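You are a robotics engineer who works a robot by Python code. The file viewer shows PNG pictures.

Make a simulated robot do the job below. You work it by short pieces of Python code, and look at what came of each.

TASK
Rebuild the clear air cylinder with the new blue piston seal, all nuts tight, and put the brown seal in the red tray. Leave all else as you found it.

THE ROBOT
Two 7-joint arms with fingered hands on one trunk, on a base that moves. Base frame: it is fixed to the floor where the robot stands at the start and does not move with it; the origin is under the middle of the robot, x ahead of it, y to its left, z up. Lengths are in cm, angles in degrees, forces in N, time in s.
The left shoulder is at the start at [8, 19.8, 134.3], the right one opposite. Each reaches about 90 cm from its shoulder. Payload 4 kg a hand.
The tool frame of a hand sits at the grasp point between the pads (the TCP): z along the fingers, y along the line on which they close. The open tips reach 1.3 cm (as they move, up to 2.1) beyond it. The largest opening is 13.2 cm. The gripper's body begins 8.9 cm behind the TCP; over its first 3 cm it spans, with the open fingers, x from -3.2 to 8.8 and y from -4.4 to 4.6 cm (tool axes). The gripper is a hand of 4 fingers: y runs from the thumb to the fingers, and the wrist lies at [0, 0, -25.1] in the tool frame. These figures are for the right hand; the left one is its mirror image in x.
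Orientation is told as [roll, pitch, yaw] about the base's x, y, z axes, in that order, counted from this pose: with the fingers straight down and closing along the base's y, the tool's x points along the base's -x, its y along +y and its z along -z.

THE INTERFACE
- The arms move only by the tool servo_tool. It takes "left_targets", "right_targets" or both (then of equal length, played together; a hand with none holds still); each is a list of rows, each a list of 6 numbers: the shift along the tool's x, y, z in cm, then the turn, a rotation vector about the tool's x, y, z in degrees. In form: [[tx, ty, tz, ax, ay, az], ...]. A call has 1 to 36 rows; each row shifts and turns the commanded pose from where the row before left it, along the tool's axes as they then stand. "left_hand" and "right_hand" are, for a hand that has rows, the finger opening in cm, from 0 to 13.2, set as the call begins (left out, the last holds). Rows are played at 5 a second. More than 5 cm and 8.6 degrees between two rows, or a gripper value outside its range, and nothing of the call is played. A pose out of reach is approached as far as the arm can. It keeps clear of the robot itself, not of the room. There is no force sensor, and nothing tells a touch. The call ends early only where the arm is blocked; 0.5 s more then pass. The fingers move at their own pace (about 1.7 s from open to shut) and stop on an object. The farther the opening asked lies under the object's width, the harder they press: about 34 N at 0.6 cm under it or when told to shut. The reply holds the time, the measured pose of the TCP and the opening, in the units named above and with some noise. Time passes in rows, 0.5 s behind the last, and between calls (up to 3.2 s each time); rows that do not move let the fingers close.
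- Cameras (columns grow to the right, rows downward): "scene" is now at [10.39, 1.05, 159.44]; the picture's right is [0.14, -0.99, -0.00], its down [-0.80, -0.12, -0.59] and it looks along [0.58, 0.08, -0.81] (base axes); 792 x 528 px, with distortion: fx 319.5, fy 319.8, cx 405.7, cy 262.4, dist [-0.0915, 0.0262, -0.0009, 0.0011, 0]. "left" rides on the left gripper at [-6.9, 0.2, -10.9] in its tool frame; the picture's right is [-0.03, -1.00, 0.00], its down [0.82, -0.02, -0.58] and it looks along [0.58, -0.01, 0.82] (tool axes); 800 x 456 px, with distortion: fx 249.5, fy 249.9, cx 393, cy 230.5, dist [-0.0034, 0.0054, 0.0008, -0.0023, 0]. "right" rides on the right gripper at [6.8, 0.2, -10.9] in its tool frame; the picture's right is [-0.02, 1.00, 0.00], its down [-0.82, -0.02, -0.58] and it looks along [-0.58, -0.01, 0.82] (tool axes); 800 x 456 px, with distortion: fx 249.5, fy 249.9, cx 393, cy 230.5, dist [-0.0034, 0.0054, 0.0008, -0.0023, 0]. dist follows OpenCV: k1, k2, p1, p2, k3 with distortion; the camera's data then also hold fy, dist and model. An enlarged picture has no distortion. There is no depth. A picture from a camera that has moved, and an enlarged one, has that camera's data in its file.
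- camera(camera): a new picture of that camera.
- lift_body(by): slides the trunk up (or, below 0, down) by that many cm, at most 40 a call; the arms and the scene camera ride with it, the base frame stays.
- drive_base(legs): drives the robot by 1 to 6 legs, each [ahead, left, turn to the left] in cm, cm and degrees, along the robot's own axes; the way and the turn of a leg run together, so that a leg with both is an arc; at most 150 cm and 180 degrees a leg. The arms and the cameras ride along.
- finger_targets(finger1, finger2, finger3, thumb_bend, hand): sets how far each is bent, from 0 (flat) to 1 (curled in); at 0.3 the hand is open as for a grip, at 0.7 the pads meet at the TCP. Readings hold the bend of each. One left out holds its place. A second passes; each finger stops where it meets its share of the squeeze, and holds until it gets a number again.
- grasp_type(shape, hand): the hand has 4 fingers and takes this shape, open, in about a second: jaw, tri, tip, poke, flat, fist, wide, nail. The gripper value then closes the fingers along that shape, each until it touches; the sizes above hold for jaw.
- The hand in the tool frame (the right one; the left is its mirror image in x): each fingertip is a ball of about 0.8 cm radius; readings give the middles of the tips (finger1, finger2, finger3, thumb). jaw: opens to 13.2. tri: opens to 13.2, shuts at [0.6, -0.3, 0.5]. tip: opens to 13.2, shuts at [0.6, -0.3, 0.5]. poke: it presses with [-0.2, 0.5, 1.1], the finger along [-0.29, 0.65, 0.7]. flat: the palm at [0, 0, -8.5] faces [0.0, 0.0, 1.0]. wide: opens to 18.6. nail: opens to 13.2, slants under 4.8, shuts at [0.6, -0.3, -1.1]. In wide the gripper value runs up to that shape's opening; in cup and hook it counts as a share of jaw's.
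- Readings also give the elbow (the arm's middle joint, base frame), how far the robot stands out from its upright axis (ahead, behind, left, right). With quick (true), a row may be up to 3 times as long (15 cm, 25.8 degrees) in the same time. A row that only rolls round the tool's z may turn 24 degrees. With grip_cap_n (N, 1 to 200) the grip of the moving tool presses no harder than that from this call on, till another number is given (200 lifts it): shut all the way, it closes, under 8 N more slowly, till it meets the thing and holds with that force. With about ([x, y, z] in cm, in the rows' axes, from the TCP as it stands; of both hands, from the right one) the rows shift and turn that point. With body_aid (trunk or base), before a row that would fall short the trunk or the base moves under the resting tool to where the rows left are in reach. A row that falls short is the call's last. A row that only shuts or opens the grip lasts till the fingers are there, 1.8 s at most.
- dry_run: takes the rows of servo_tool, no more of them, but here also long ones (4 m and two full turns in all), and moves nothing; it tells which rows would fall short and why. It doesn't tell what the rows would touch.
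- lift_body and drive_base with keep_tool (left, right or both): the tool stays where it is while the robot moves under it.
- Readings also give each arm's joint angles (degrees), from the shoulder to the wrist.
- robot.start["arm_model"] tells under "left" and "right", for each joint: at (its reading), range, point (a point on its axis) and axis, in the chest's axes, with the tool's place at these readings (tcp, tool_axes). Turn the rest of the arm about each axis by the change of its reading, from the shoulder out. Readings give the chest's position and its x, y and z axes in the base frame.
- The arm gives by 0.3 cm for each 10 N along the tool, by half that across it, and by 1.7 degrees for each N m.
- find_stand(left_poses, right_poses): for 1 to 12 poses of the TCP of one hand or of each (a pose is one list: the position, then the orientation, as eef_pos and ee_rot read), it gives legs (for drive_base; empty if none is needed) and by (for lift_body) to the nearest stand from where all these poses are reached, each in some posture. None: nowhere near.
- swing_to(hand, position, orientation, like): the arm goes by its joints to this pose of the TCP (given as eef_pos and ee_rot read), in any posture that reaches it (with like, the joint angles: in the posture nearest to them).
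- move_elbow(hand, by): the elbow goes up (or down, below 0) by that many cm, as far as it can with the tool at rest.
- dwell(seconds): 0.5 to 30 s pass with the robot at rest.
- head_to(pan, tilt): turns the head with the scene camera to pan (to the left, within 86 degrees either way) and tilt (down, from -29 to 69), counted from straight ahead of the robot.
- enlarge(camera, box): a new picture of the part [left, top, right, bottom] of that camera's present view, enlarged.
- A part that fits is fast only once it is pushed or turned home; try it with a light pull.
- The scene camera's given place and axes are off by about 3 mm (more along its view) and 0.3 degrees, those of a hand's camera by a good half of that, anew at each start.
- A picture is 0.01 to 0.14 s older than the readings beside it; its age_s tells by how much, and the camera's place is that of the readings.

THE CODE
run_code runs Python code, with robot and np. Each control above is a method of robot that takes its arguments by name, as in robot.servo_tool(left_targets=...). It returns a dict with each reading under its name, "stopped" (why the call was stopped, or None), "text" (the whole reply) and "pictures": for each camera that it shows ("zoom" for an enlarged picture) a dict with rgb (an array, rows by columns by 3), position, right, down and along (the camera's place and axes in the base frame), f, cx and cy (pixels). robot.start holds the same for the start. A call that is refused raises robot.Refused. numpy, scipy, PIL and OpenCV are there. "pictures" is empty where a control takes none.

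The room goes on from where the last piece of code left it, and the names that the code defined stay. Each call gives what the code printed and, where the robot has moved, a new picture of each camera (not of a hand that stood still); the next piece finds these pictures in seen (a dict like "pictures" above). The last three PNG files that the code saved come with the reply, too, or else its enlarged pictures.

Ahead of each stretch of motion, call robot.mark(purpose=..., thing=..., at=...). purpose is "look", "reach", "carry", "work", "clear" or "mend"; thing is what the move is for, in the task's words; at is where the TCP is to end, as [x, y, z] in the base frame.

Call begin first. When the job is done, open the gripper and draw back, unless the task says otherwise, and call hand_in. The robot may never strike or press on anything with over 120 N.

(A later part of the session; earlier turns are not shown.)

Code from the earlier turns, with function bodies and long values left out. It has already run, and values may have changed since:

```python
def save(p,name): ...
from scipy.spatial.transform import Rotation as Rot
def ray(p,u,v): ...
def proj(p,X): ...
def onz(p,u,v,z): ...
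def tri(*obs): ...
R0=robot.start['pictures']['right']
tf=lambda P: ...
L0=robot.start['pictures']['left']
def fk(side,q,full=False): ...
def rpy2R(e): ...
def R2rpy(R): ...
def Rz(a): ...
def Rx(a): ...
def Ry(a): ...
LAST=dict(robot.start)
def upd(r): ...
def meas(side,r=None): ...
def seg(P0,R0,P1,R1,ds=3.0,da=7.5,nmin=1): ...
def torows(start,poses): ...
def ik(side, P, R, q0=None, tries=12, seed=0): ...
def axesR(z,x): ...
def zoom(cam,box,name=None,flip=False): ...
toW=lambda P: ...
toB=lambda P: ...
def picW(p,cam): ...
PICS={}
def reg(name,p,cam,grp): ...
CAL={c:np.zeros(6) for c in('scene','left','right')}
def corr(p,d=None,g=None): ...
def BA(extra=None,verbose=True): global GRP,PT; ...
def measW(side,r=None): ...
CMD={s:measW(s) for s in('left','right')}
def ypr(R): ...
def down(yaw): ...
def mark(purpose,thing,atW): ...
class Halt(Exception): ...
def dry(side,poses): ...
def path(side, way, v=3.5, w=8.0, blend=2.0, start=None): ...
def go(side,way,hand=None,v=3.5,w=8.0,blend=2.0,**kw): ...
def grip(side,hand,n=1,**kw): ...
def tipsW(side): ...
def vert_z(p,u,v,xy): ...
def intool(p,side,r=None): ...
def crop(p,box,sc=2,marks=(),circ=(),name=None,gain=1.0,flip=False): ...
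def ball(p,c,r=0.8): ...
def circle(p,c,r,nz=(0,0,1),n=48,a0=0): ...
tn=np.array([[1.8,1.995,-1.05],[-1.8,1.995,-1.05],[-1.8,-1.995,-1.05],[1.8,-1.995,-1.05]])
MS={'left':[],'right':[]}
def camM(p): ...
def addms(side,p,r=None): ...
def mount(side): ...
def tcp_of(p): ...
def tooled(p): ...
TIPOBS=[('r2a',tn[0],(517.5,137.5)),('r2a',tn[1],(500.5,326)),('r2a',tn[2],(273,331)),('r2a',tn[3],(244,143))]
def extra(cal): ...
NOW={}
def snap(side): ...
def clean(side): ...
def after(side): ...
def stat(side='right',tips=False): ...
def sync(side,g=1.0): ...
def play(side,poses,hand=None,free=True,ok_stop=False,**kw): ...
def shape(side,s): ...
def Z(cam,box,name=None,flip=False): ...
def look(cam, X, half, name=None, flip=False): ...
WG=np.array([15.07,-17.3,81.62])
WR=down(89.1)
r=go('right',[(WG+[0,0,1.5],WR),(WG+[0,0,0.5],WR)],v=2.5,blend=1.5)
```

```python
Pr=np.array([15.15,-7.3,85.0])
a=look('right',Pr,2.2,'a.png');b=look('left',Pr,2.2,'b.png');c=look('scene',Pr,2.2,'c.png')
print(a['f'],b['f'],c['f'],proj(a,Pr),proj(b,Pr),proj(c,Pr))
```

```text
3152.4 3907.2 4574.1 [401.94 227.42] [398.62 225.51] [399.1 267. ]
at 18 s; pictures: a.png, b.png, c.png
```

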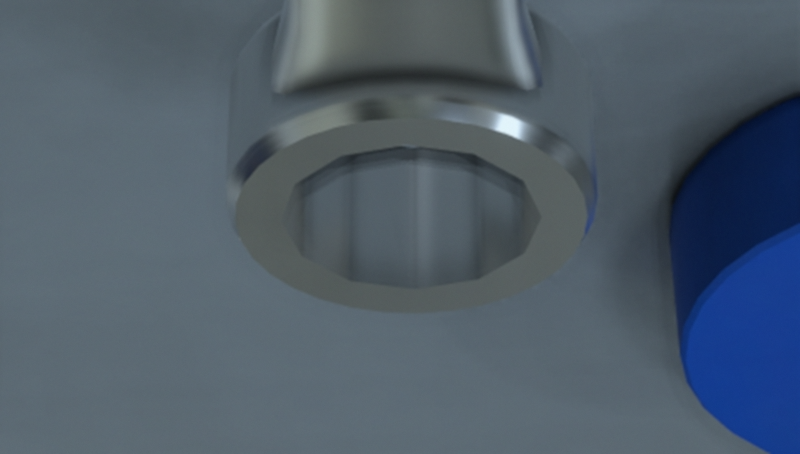

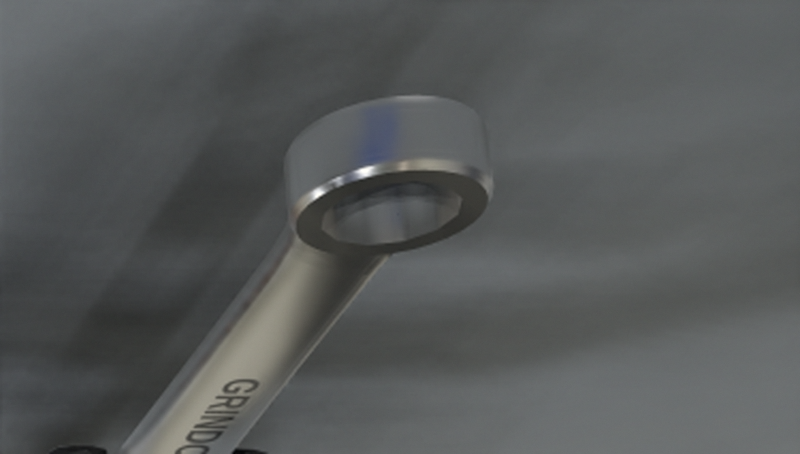

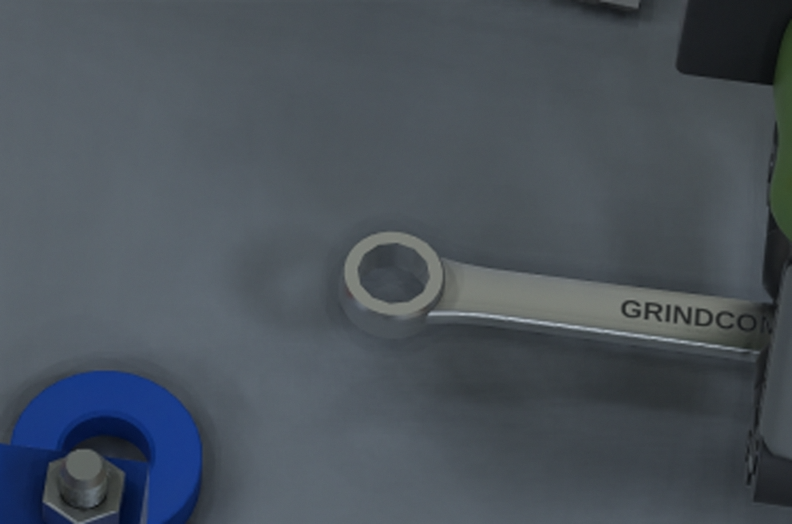

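```python
X,e=tri((a,411,217),(b,392,212),(c,393,272));print(X,e)
P,R=clean('right');RING=R.T@(X-P);print(RING)
vs=[(413,147),(477,153),(525,180),(540,217),(526,252),(478,278),(416,287),(351,281),(301,255),(283,220),(295,184),(346,155)]
V=np.array([onz(a,u,v,X[2]) for u,v in vs]);cV=V.mean(0);print(cV,np.linalg.norm(V-cV,axis=1),np.degrees(np.arctan2(*(V-cV)[:,[1,0]].T)))
print(np.linalg.norm(onz(a,228,205,X[2]-.1)-onz(a,597,200,X[2]-.1)), vert_z(b,395,96,X+np.array([-.15,1.03,0])))
s=look('scene',np.array([0,0,97.]),4.5,'a.png');lft=look('left',np.array([0,0,97.5]),4.2,'b.png')
```

```text
[15.08 -7.2  84.88] [0.02, 0.03, 0.02]
[-10.22   0.07  -0.8 ]
[15.09 -7.2  84.88] [0.72 0.75 0.74 0.74 0.76 0.75 0.73 0.75 0.75 0.75 0.76 0.75] [ -91.7  -120.7  -151.09  178.28  149.53  119.64   90.07   59.44   28.07   -1.34  -29.97  -61.33]
2.142790110981593 [14.78 -6.23 84.01]
at 18 s; pictures: a.png, b.png
```

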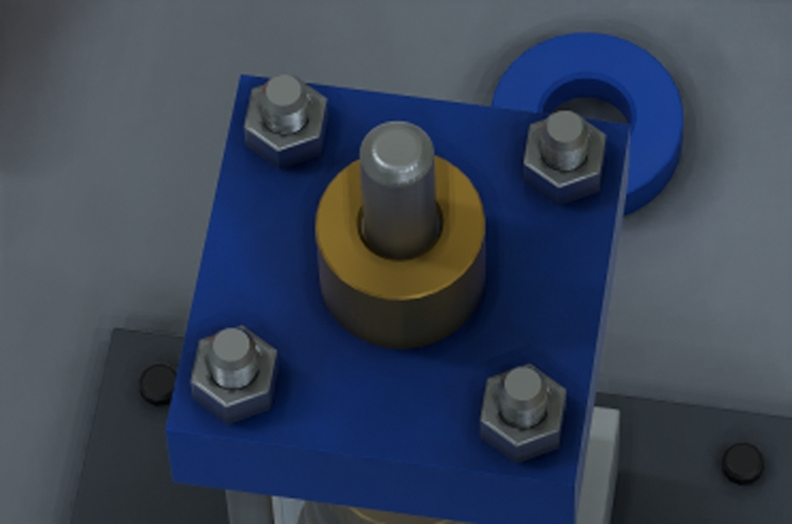

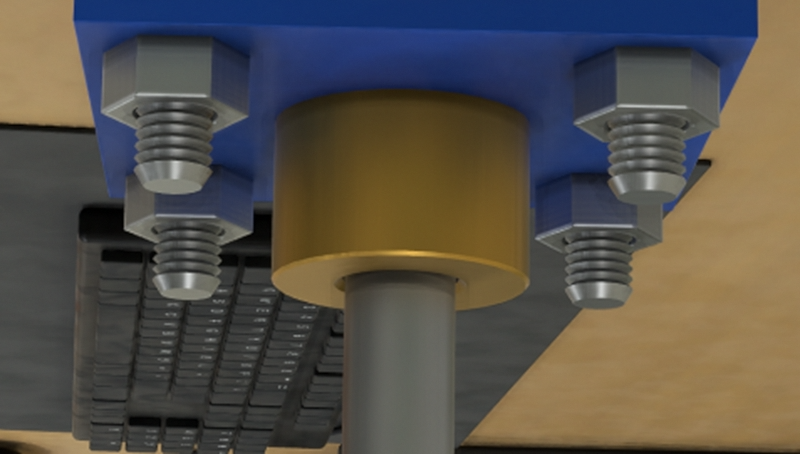

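```python
CC=np.array([0.04,-0.05]);ST={k:np.r_[CC+2.4*np.array(v),96.48] for k,v in dict(FL=(-1,1),BL=(1,1),FR=(-1,-1),BR=(1,-1)).items()}
def hexfit(p,uvs,z):
    V=np.array([onz(p,u,v,z)[:2] for u,v in uvs]);A_=np.c_[2*V,np.ones(len(V))];sol=np.linalg.lstsq(A_,(V**2).sum(1),rcond=None)[0];c=sol[:2]
    an=np.arctan2(*(V-c)[:,[1,0]].T);return c,np.sqrt(sol[2]+c@c),np.degrees(np.angle(np.exp(6j*an).mean())/6)
for k,uv in dict(FL=[(232,399),(268,386),(277,351),(245,327),(200,340),(193,375)],BL=[(279,148),(319,138),(327,100),(247,125),(252,90)],FR=[(520,439),(558,424),(566,385),(528,364),(489,378),(481,416)],BR=[(562,184),(599,169),(605,133),(524,160),(531,125)]).items(): print(k,hexfit(s,uv,97.12),ST[k])
print(vert_z(lft,137,36,ST['FL']+[-.37,.65,0]),vert_z(lft,135,93,ST['FL']+[-.37,.65,0]))
TILT=1.3
RB=RING+np.array([0,0,0.9])   # ring underside centre in tool frame
def wpose(xy,z,phi):
    R=down(phi+180)@Ry(-TILT)
    return (np.array([xy[0],xy[1],z])-R@RB,R)
P,R=wpose(ST['BL'],96.5,-60);print(P,R[:,0],ypr(R))
for k,p0,p1 in[('BL',-60,0),('BR',-120,-60),('FR',-120,-60),('FL',-180,-120)]:
    for ph in(p0,p1):
        P,R=wpose(ST[k],96.5,ph);e,q=ik('right',P+[45-0.3+0,8-0.2,-139.55],R,LAST['right_joint angles'],tries=3);print(k,ph,P,round(e,2),q.round())
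print(toW(LAST['chest position']))
```

```text
FL (array([-2.3 ,  2.36]), np.float64(0.6951530640847765), np.float64(-0.2709874435733054)) [-2.36  2.35 96.48]
BL (array([2.46, 2.32]), np.float64(0.7292493614916603), np.float64(-1.0892036026057135)) [ 2.44  2.35 96.48]
FR (array([-2.3 , -2.44]), np.float64(0.7072157926497505), np.float64(1.6610697193151522)) [-2.36 -2.45 96.48]
BR (array([ 2.47, -2.45]), np.float64(0.7224149960227126), np.float64(1.182242144567885)) [ 2.44 -2.45 96.48]
[-2.7   3.   96.44] [-2.7   3.   97.04]
[ 7.61 -6.47 96.37] [ 0.5  -0.87 -0.02] [  0.   -1.3 120. ]
BL -60 [ 7.61 -6.47 96.37] 0.0 [-25.  16.  31.  63. 126. 142. -60.]
BL 0 [12.66  2.42 96.37] 0.0 [ -31.   43.   17.   37.  139.  121. -100.]
BR -120 [ -2.61 -11.34  96.37] 0.0 [-25. -10.  41.  87. 111. 159. -15.]
BR -60 [  7.61 -11.27  96.37] 0.0 [-19.  11.  34.  66. 123. 145. -68.]
FR -120 [ -7.41 -11.34  96.37] 0.0 [-28. -19.  44.  95. 108. 163. -14.]
FR -60 [  2.81 -11.27  96.37] 0.0 [-22.   1.  39.  75. 117. 153. -72.]
FL -180 [-12.58   2.28  96.37] 0.0 [-52.  -6.  35.  90. 105. 163.  67.]
FL -120 [-7.41 -6.54 96.37] 0.0 [-35. -14.  41.  91. 109. 161.  -6.]
[-45.42  -8.08 139.55]
at 18 s; pictures: none, as the robot has not moved
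```

```python
mark('carry','wrench',wpose(ST['BL'],96.5,-60)[0])
go('right',[wpose((9,-2),99.5,-72),wpose(ST['BL'],99.6,-60),wpose(ST['BL'],98.2,-60)],v=3.0);stat('right',True)
def ringW():
    P,R=clean('right');return P+R@RING
print(ringW())
X0=ST['BL']+[0,0,1.7]
a=look('right',X0,2.6,'a.png');b=look('left',X0,2.6,'b.png');c=look('scene',X0,3,'c.png')
for p in(a,b,c): print(proj(p,ringW()),proj(p,ST['BL']+[0,0,1.3]))
```

```text
right t 21.1 pos [ 7.56 -6.68 98.14] rpy [  0.03  -1.43 119.65] err [-0.03 -0.11  0.04] [ 0.05  0.04 -0.17] open 1.02 j [-25.   8.  62.  32. 136. 128. -50.] trunk 139.55 stop None
  tips [[1.85, 1.18, -1.04], [-1.79, 1.2, -1.14], [-1.75, -1.2, -1.05], [1.81, -1.39, -1.09]] [0.73, 0.73, 0.73, 0.57]
[ 2.45  2.14 99.2 ]
[419.55 360.73] [400.84 173.95]
[404.3  352.11] [405.2  171.43]
[401.36 231.91] [392.68 273.21]
at 21 s; pictures: scene, right, a.png, b.png, c.png
```

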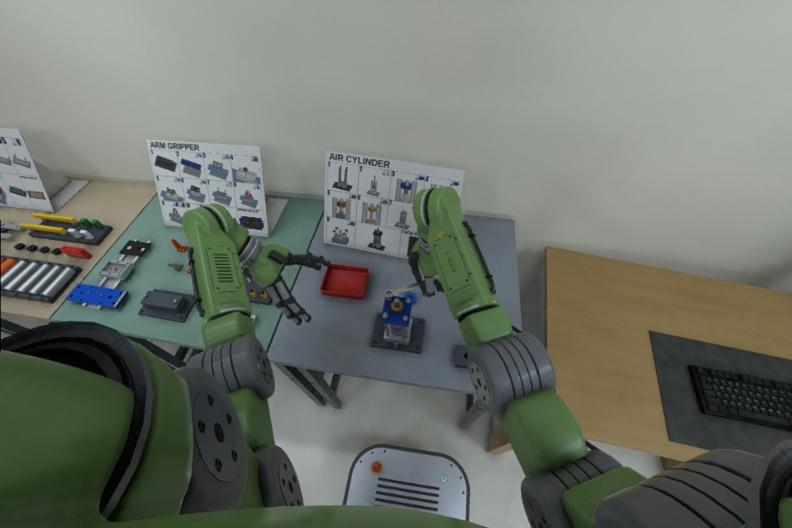

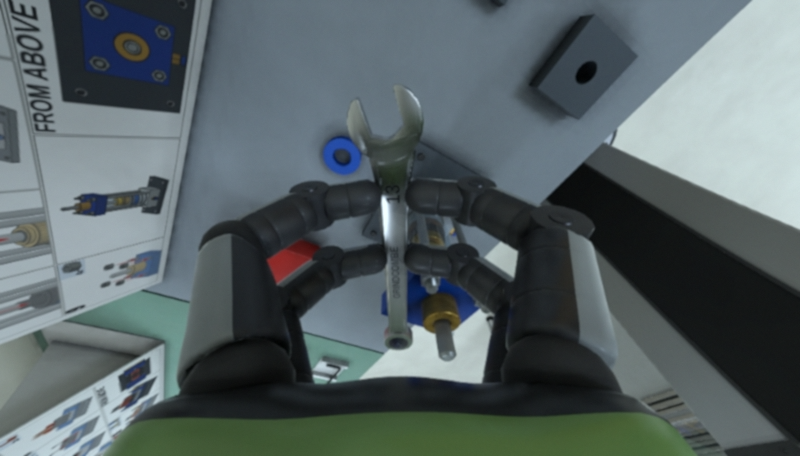

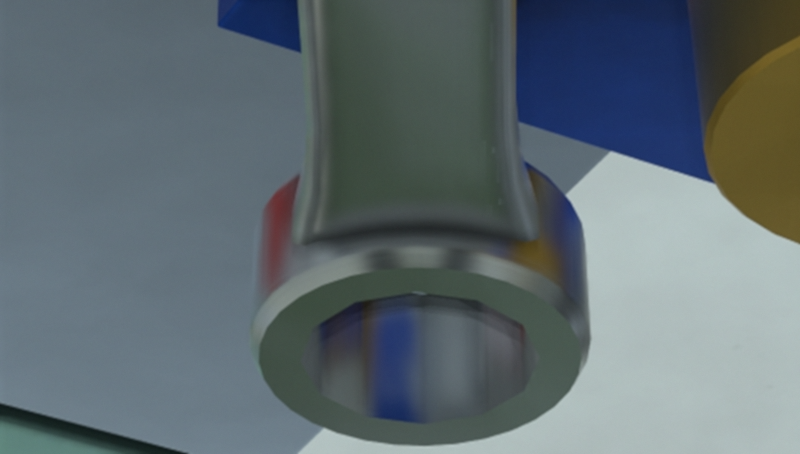

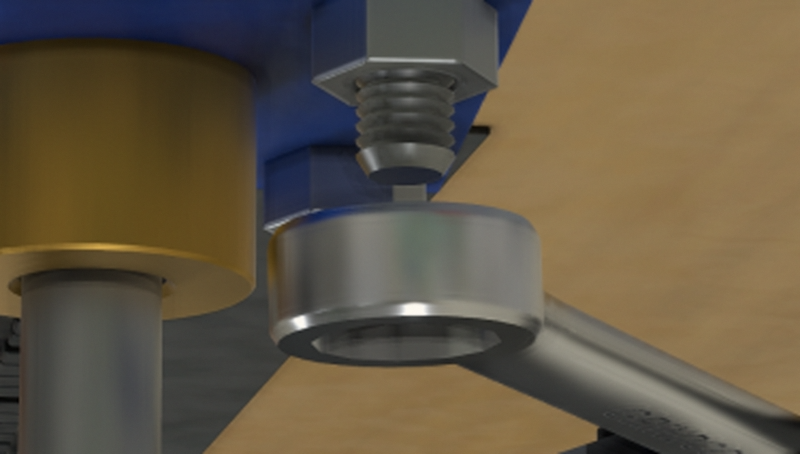

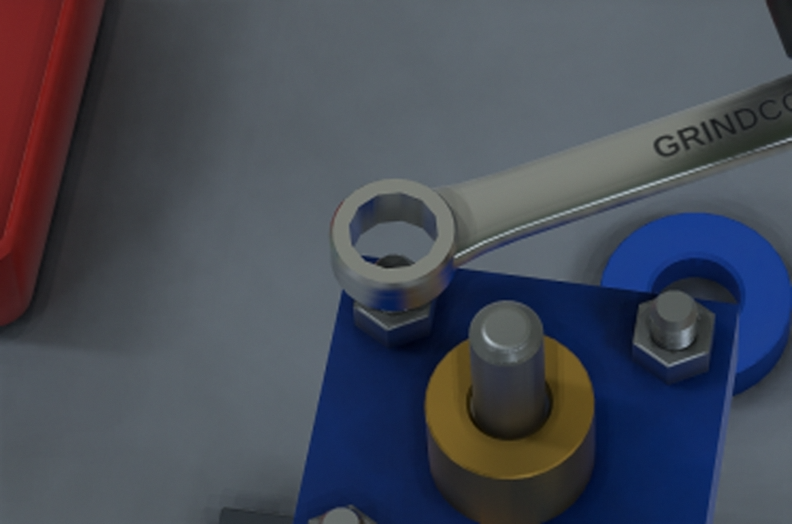

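```python
X,e=tri((b,405,340),(c,394,228));print(X,e,tri((a,420,358),(b,405,340),(c,394,228)),ringW())
print(onz(c,394,228,99.1),onz(b,405,174,97.78))
print(vert_z(b,405,174,ST['BL']))
```

```text
[ 2.48  2.28 99.15] [0.04, 0.04] (array([ 2.45,  2.25, 99.15]), [0.06, 0.03, 0.07]) [ 2.45  2.14 99.2 ]
[ 2.55  2.29 99.1 ] [ 2.45  2.28 97.78]
[ 2.44  2.35 97.8 ]
at 21 s; pictures: none, as the robot has not moved
```

```python
def rel(side,d,v=0.4,free=False,**kw):
    P,R=CMD[side];return go(side,[(P+np.array(d,float),R)],v=v,blend=0,free=free,**kw)
mark('work','nut',wpose(ST['BL'],96.5,-60)[0])
P,R=CMD['right']
go('right',[(P+[0,0.04,-0.8],R)],v=0.4,blend=0,free=False);stat()
rel('right',[0,0,-0.8],v=0.25);stat('right',True);print(ringW())
X0=ST['BL']+[0,0,0.7]
a=look('right',X0,2.6,'a.png');b=look('left',X0,2.6,'b.png',True);c=look('scene',X0,3,'c.png')
for p in(a,b,c): print(proj(p,ringW()),proj(p,ST['BL']+[0,0,1.3]))
```

```text
right t 21.9 pos [ 7.43 -6.49 97.28] rpy [  0.18  -1.42 119.93] err [-0.15  0.05 -0.02] [-0.04  0.17  0.11] open 1.02 j [-25.   8.  60.  33. 137. 127. -50.] trunk 139.55 stop None
right t 23.1 pos [ 7.57 -6.39 96.67] rpy [  0.05  -1.8  119.96] err [-0.01  0.14  0.17] [0.36 0.25 0.13] open 1.02 j [-25.   8.  59.  33. 138. 125. -49.] trunk 139.56 stop None
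  tips [[1.85, 1.18, -1.04], [-1.81, 1.2, -1.19], [-1.8, -1.11, -1.14], [1.81, -1.39, -1.09]] [0.73, 0.73, 0.73, 0.56]
[ 2.42  2.4  97.8 ]
[401.65 320.54] [402.89 313.8 ]
[393.14 296.01] [394.84 295.84]
[389.83 243.52] [393.11 243.37]
at 23 s; pictures: scene, right, a.png, b.png, c.png
```

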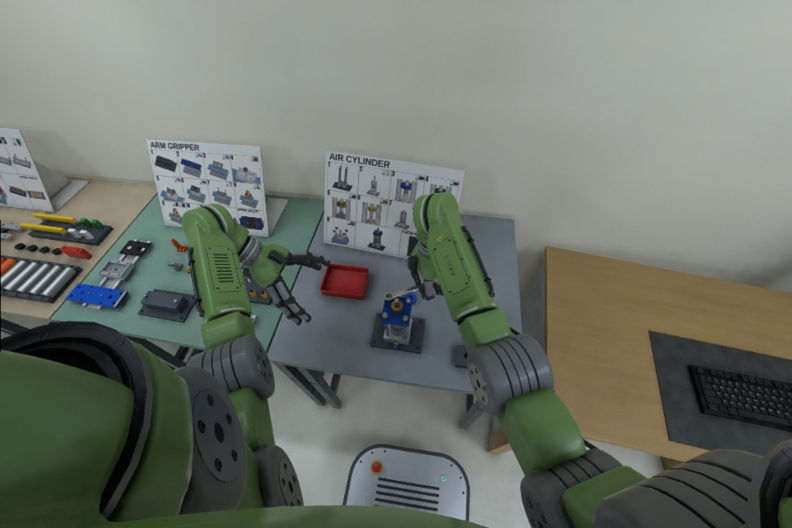

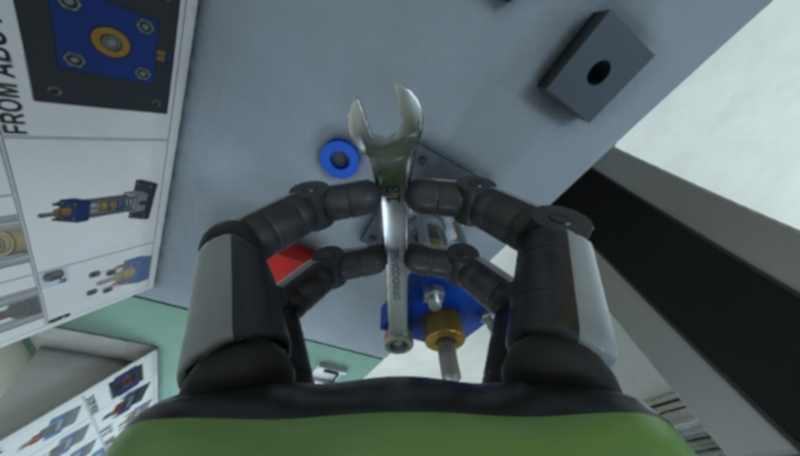

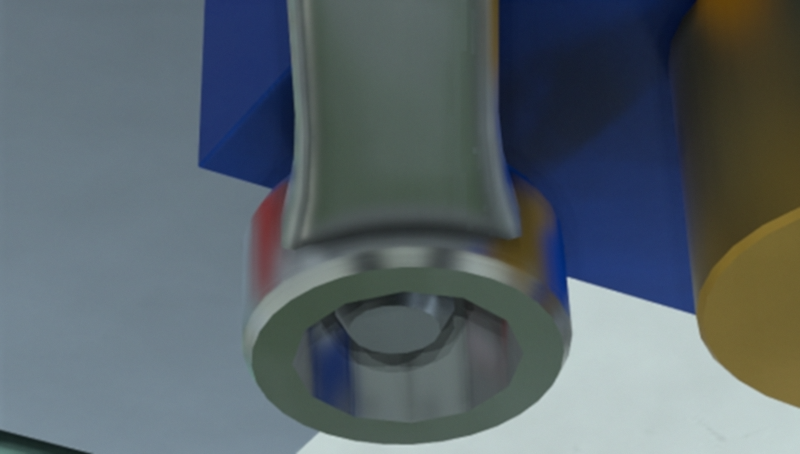

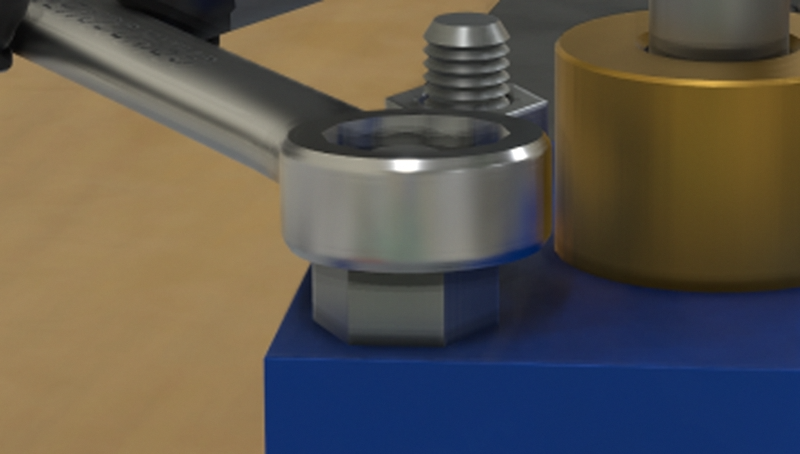

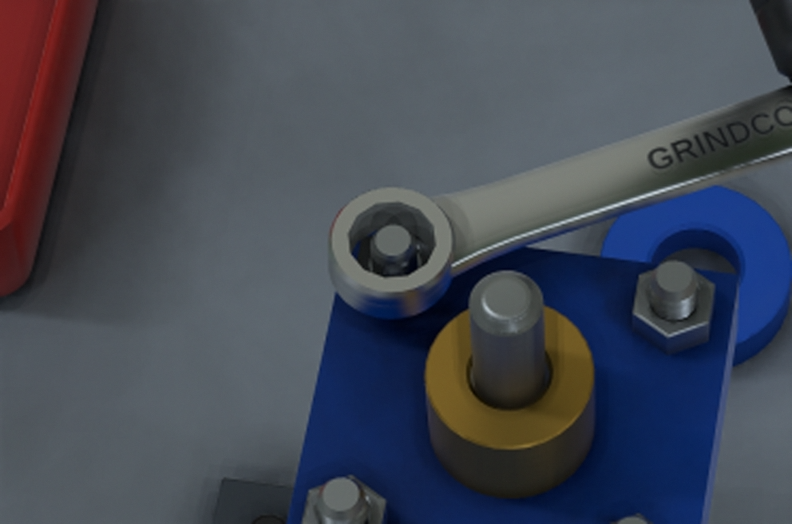

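```python
rel('right',[0.09,0.03,0],v=0.06);stat('right',True);print(ringW())
a=look('right',X0,2.6,'a.png');b=look('left',X0,2.6,'b.png',True);c=look('scene',X0,3,'c.png')
```

```text
right t 24.1 pos [ 7.68 -6.35 96.59] rpy [  0.14  -1.6  119.88] err [0.   0.16 0.09] [0.14 0.23 0.05] open 1.03 j [-25.   9.  59.  33. 138. 125. -49.] trunk 139.55 stop None
  tips [[1.85, 1.18, -1.04], [-1.85, 1.24, -1.15], [-1.76, -1.21, -1.13], [1.8, -1.36, -1.14]] [0.73, 0.73, 0.73, 0.56]
[ 2.54  2.46 97.68]
at 24 s; pictures: scene, a.png, b.png, c.png
```

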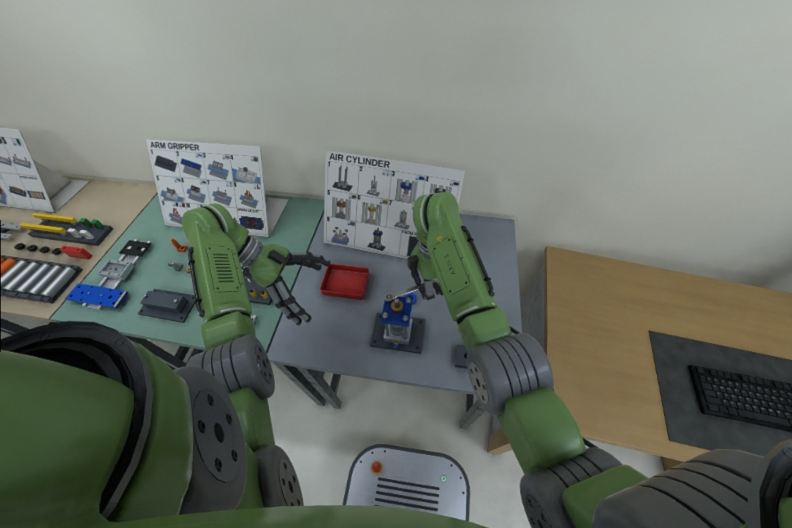

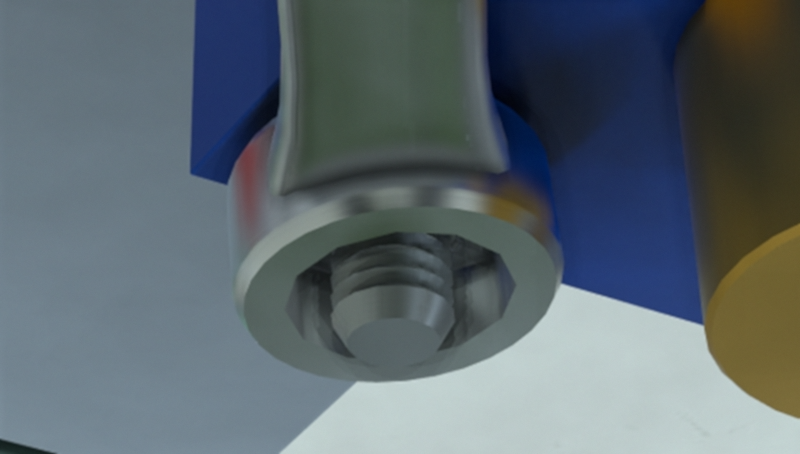

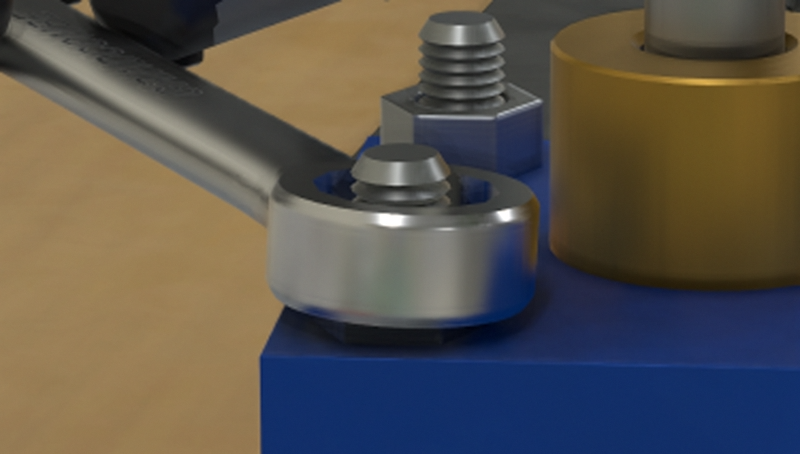

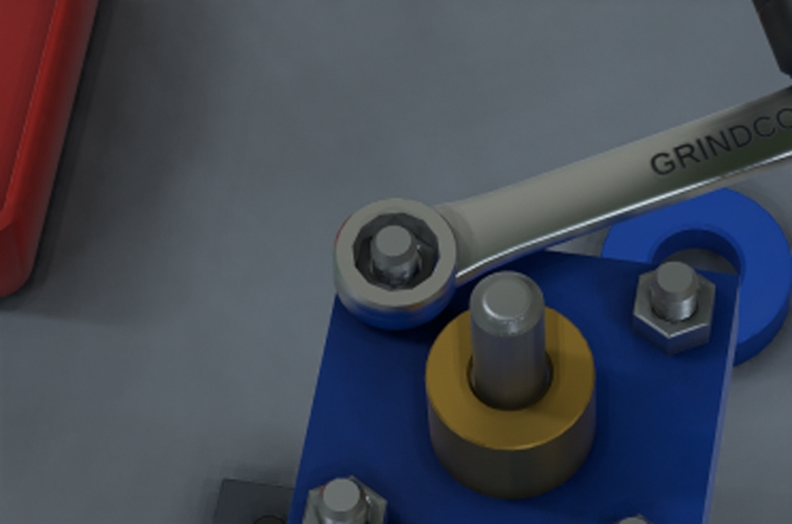

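```python
def arc(side,c,ang,step=3.0,dz=0.0,start=None):
    P,R=start or CMD[side];N=max(1,int(np.ceil(abs(ang)/step-1e-9)));c=np.array([c[0],c[1],0.])
    return [(c+Rz(ang*k/N)@(P-c)+[0,0,dz*k/N],Rz(ang*k/N)@R) for k in range(1,N+1)]
def terr(side='right'):
    P,R=clean(side);c,Rc=CMD[side];return Rc.T@(P-c),np.degrees(Rot.from_matrix(Rc.T@R).as_rotvec())
piv=(CMD['right'][0]+CMD['right'][1]@RB);print(piv,terr())
for i in range(2):
    play('right',arc('right',piv,6,2,dz=-0.06),free=False);stat('right',True);print(terr())
a=look('right',X0,2.6,'a.png');b=look('left',X0,2.6,'b.png',True);c=look('scene',X0,3,'c.png')
```

```text
[ 2.53  2.33 96.65] (array([-0.14, -0.08, -0.09]), array([-0.13, -0.24, -0.05]))
right t 25.2 pos [ 8.65 -5.78 96.58] rpy [  0.08  -1.59 126.12] err [0.08 0.14 0.14] [0.14 0.18 0.29] open 0.98 j [-25.  12.  57.  29. 139. 122. -53.] trunk 139.71 stop None
  tips [[1.85, 1.18, -1.04], [-1.85, 1.24, -1.15], [-1.76, -1.21, -1.13], [1.8, -1.3, -1.16]] [0.73, 0.73, 0.73, 0.56]
(array([-0.07, -0.14, -0.14]), array([-0.07, -0.22, -0.29]))
right t 26.3 pos [ 9.41 -5.17 96.41] rpy [ -0.03  -1.45 132.21] err [0.02 0.07 0.03] [0.1  0.02 0.38] open 0.91 j [-25.  16.  55.  27. 140. 121. -58.] trunk 139.71 stop None
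  tips [[1.85, 1.18, -1.04], [-1.85, 1.24, -1.15], [-1.76, -1.21, -1.13], [1.8, -1.3, -1.16]] [0.73, 0.73, 0.73, 0.57]
(array([-0.04, -0.06, -0.03]), array([ 0.04, -0.09, -0.39]))
at 26 s; pictures: scene, right, a.png, b.png, c.png
```

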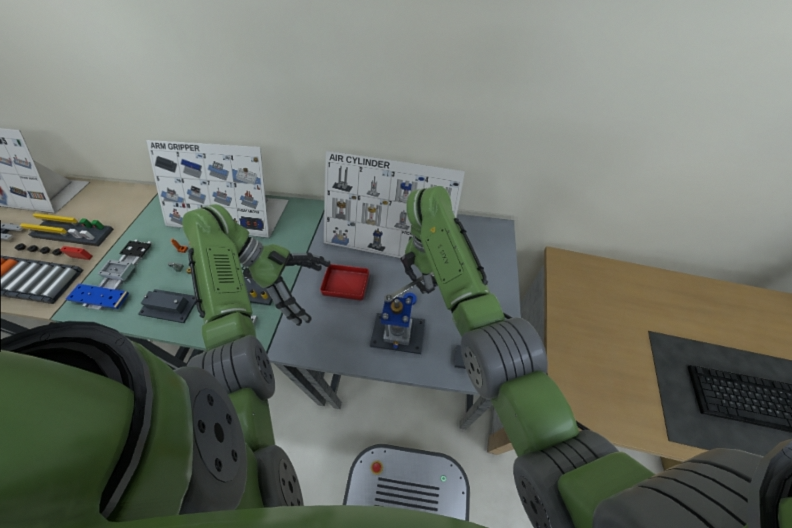

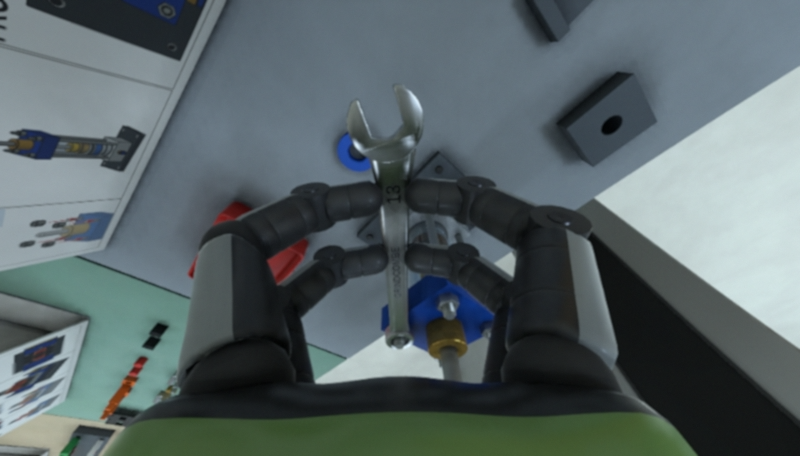

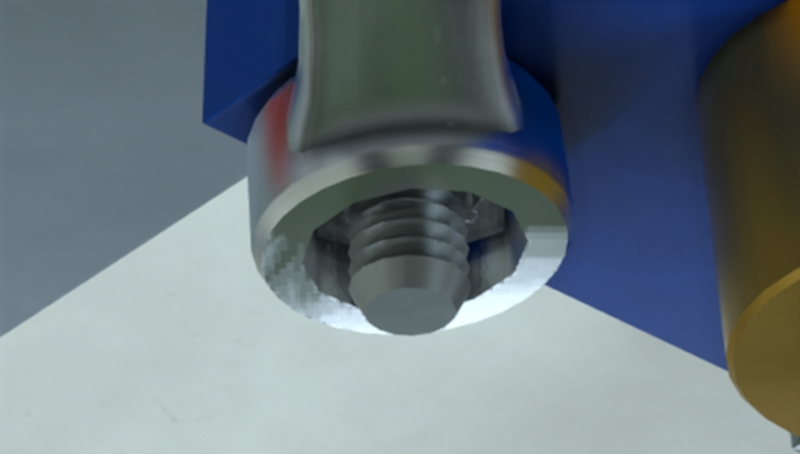

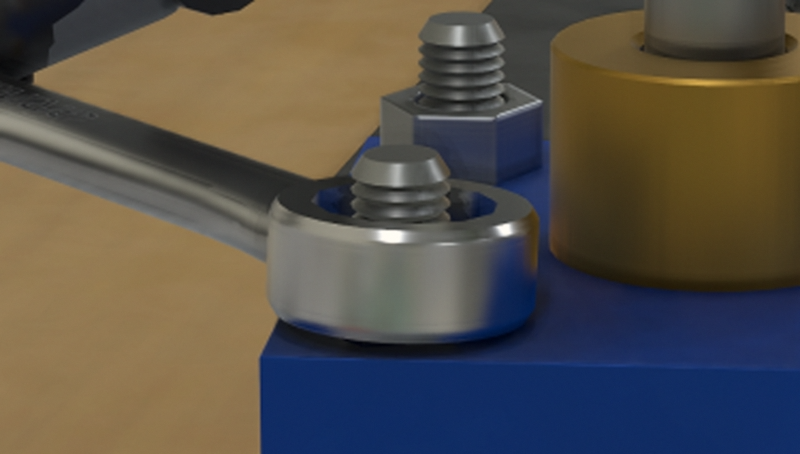

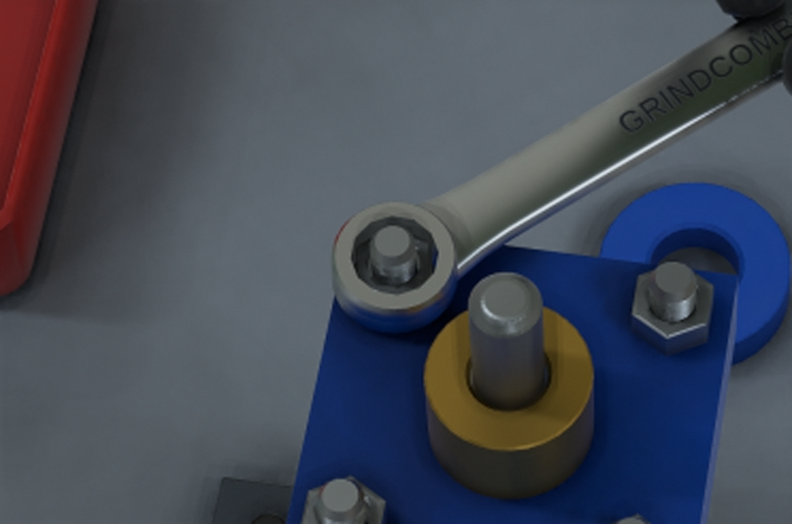

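```python
for i in range(3):
    play('right',arc('right',piv,6,2),free=False);print(round(ypr(CMD['right'][1])[2],1),terr(),LAST['right_opening'],LAST['right_fingertips'])
    if abs(terr()[0][1])>0.6: break
a=look('right',X0,2.6,'a.png');b=look('left',X0,2.6,'b.png',True);c=look('scene',X0,3,'c.png')
```

```text
137.8 (array([-0.08, -0.1 , -0.05]), array([-0.04, -0.11, -0.18])) 0.98 [[1.85, 1.18, -1.04], [-1.85, 1.24, -1.15], [-1.76, -1.21, -1.13], [1.8, -1.3, -1.16]]
143.8 (array([-0.03,  0.  , -0.14]), array([-0.24, -0.47, -0.39])) 1.49 [[1.85, 1.18, -1.04], [-1.85, 1.24, -1.15], [-1.74, -1.29, -1.2], [2.02, -1.3, -1.22]]
149.8 (array([-0.01, -0.03, -0.13]), array([-0.21, -0.22, -0.3 ])) 0.88 [[1.78, 1.32, -1.0], [-1.85, 1.24, -1.15], [-1.81, -1.12, -1.12], [1.79, -1.21, -1.22]]
at 30 s; pictures: scene, right, a.png, b.png, c.png
```

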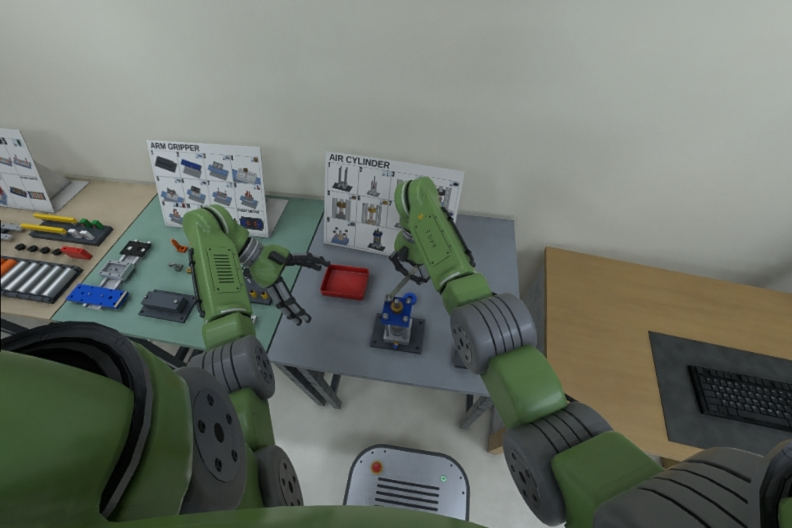

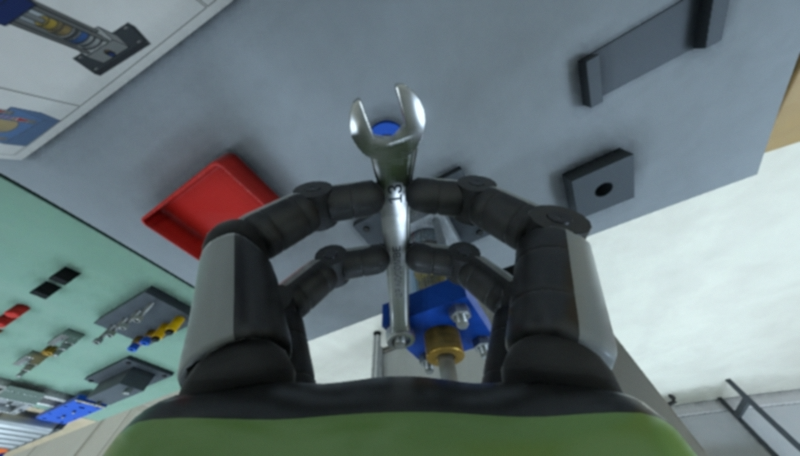

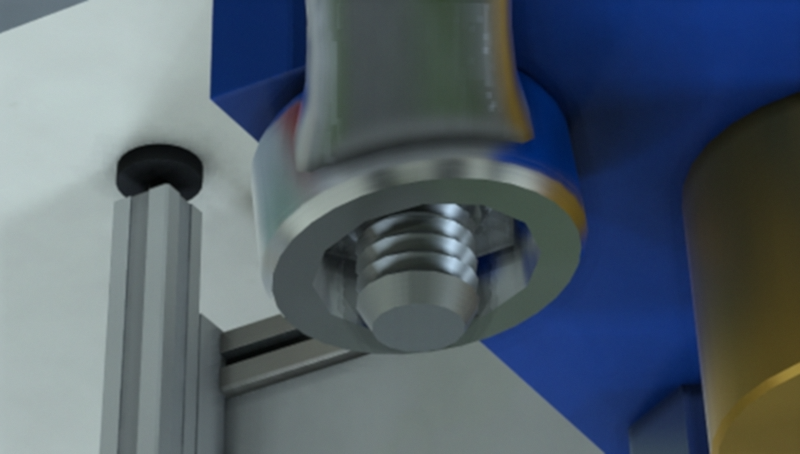

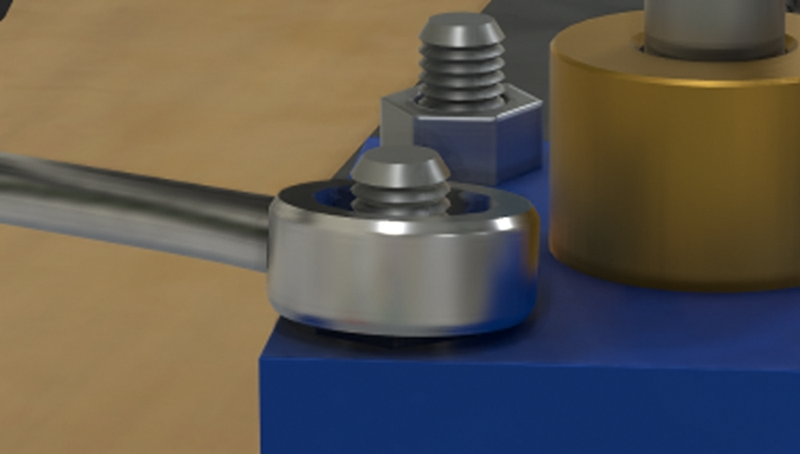

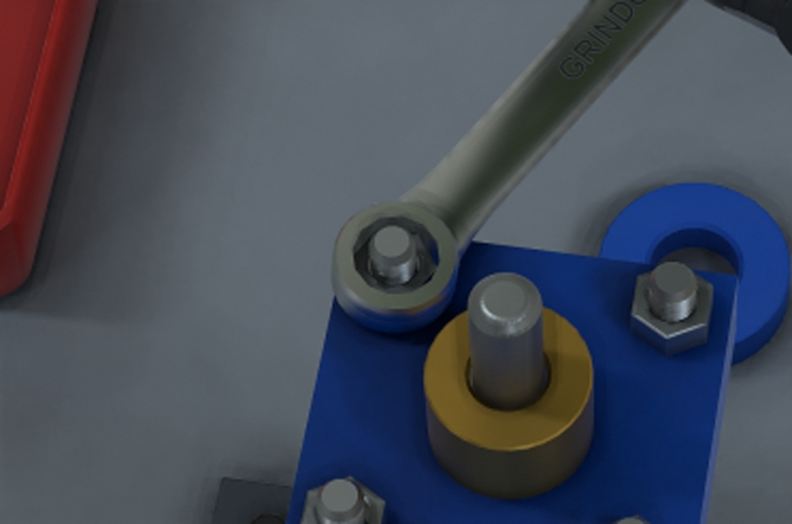

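```python
P,R=clean('right')
a=look('right',P+[0,0,.5],3.2,'a.png');b=look('left',P+[0,0,.5],5,'b.png',True);c=look('scene',P+[0,0,.5],5,'c.png')
```

```text
at 30 s; pictures: a.png, b.png, c.png
```

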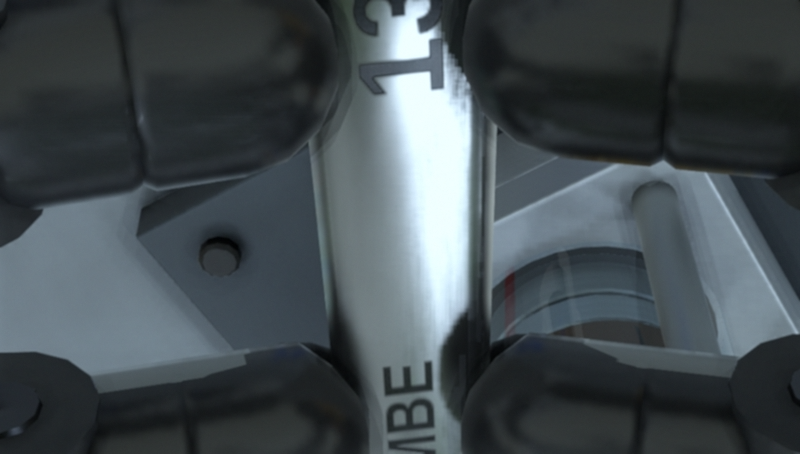

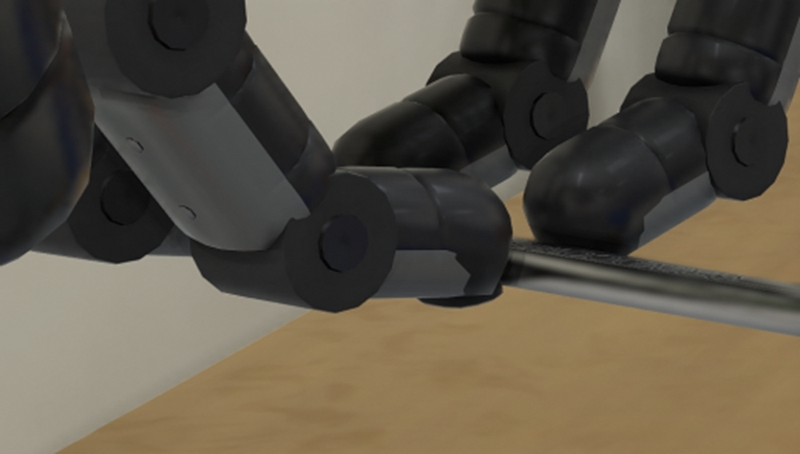

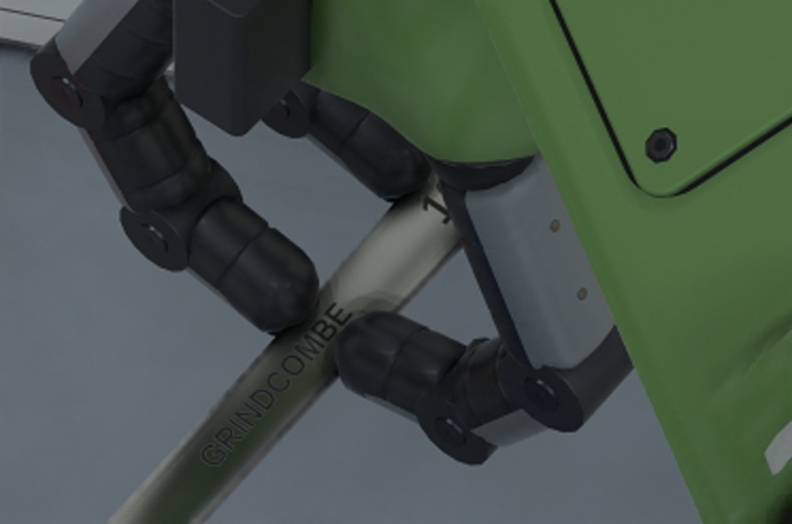

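```python
def rot_tool(side,Rrel,about,N=3):
    P,R=CMD[side];c=P+R@np.array(about,float);rv=Rot.from_matrix(Rrel).as_rotvec();out=[]
    for k in range(1,N+1):
        Rk=R@Rot.from_rotvec(rv*k/N).as_matrix();out.append((c-Rk@np.array(about,float),Rk))
    return out
mark('mend','wrench',CMD['right'][0])
play('right',rot_tool('right',Rx(9),[0,0,-0.5],4),free=False);stat('right',True);print(terr())
P,R=clean('right')
a=look('right',X0,2.6,'a.png');b=look('left',P+[0,0,.5],5,'b.png',True);c=look('left',X0,2.6,'c.png',True)
```

```text
right t 30.8 pos [11.39 -2.58 96.46] rpy [ -8.65  -1.38 150.  ] err [-0.05  0.1   0.07] [-0.28  0.18  0.18] open 0.79 j [-25.  16.  52.  30. 150. 112. -71.] trunk 139.82 stop None
  tips [[1.82, 1.1, -1.07], [-1.85, 1.24, -1.15], [-1.78, -1.18, -0.94], [1.78, -1.27, -1.08]] [0.73, 0.73, 0.73, 0.57]
(array([-0.1 , -0.07, -0.06]), array([-0.34, -0.04, -0.17]))
at 31 s; pictures: scene, right, a.png, b.png, c.png
```

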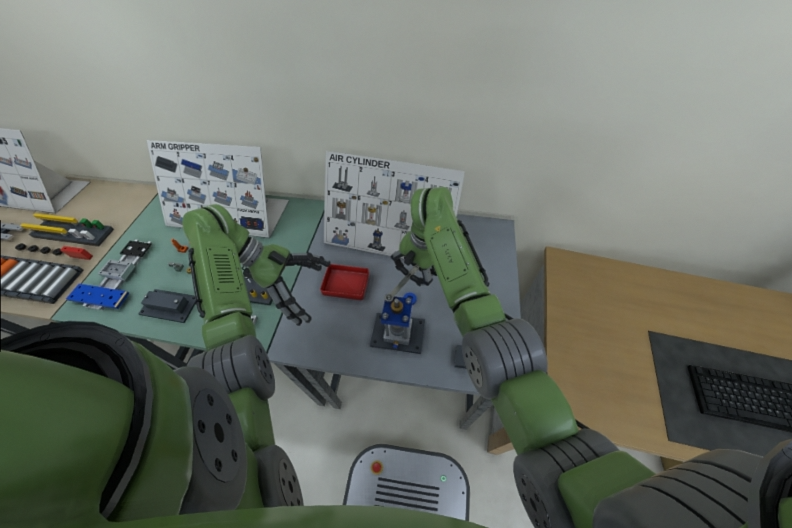

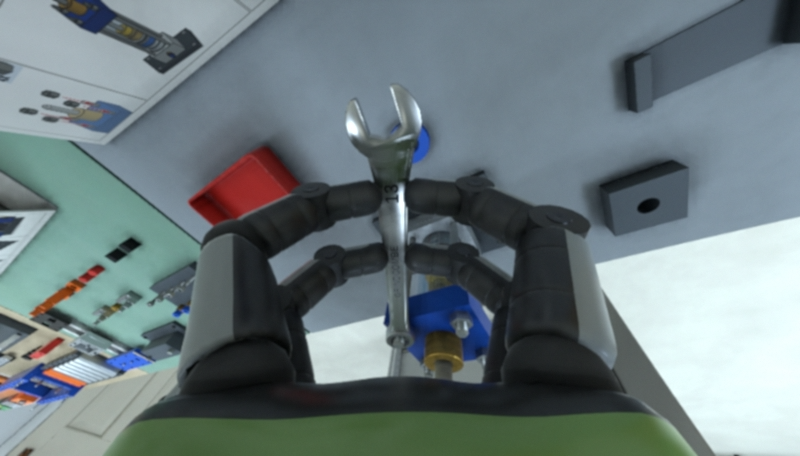

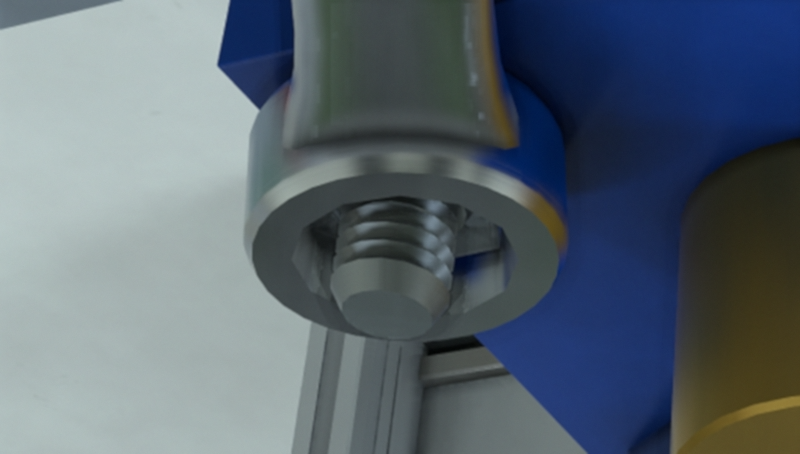

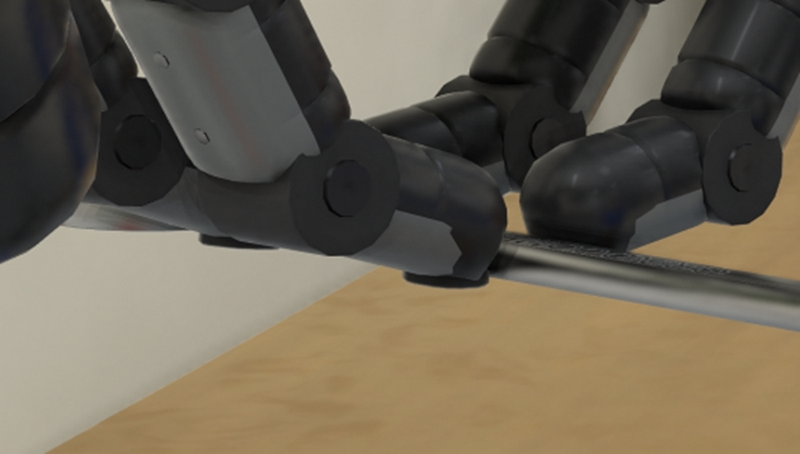

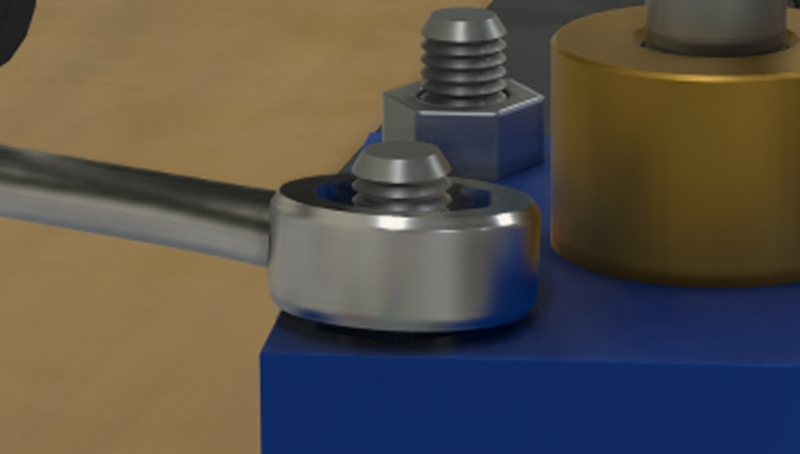

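```python
mark('work','nut',wpose(ST['BL'],96.5,-5)[0])
ps=rot_tool('right',Rx(-9),[0,0,-0.5],8);cc=np.r_[piv[:2],0]
ps=[(cc+Rz(24*(k+1)/8)@(P-cc),Rz(24*(k+1)/8)@R) for k,(P,R) in enumerate(ps)]
play('right',ps,free=False);stat('right',True);print(terr())
P,R=clean('right')
a=look('right',X0,2.6,'a.png');b=look('left',P+[0,0,.5],5,'b.png',True);c=look('left',X0,2.6,'c.png',True)
```

```text
right t 32.9 pos [12.61  1.36 96.5 ] rpy [  0.04  -1.3  174.19] err [-0.09  0.06  0.11] [-0.04 -0.06  0.36] open 1.07 j [-30.  40.  34.  16. 145. 111. -90.] trunk 139.18 stop None
  tips [[1.77, 1.21, -1.13], [-1.85, 1.24, -1.15], [-1.78, -1.25, -1.17], [1.92, -1.42, -1.09]] [0.73, 0.73, 0.73, 0.56]
(array([-0.1 , -0.05, -0.11]), array([-0.04,  0.06, -0.36]))
at 33 s; pictures: scene, right, a.png, b.png, c.png
```

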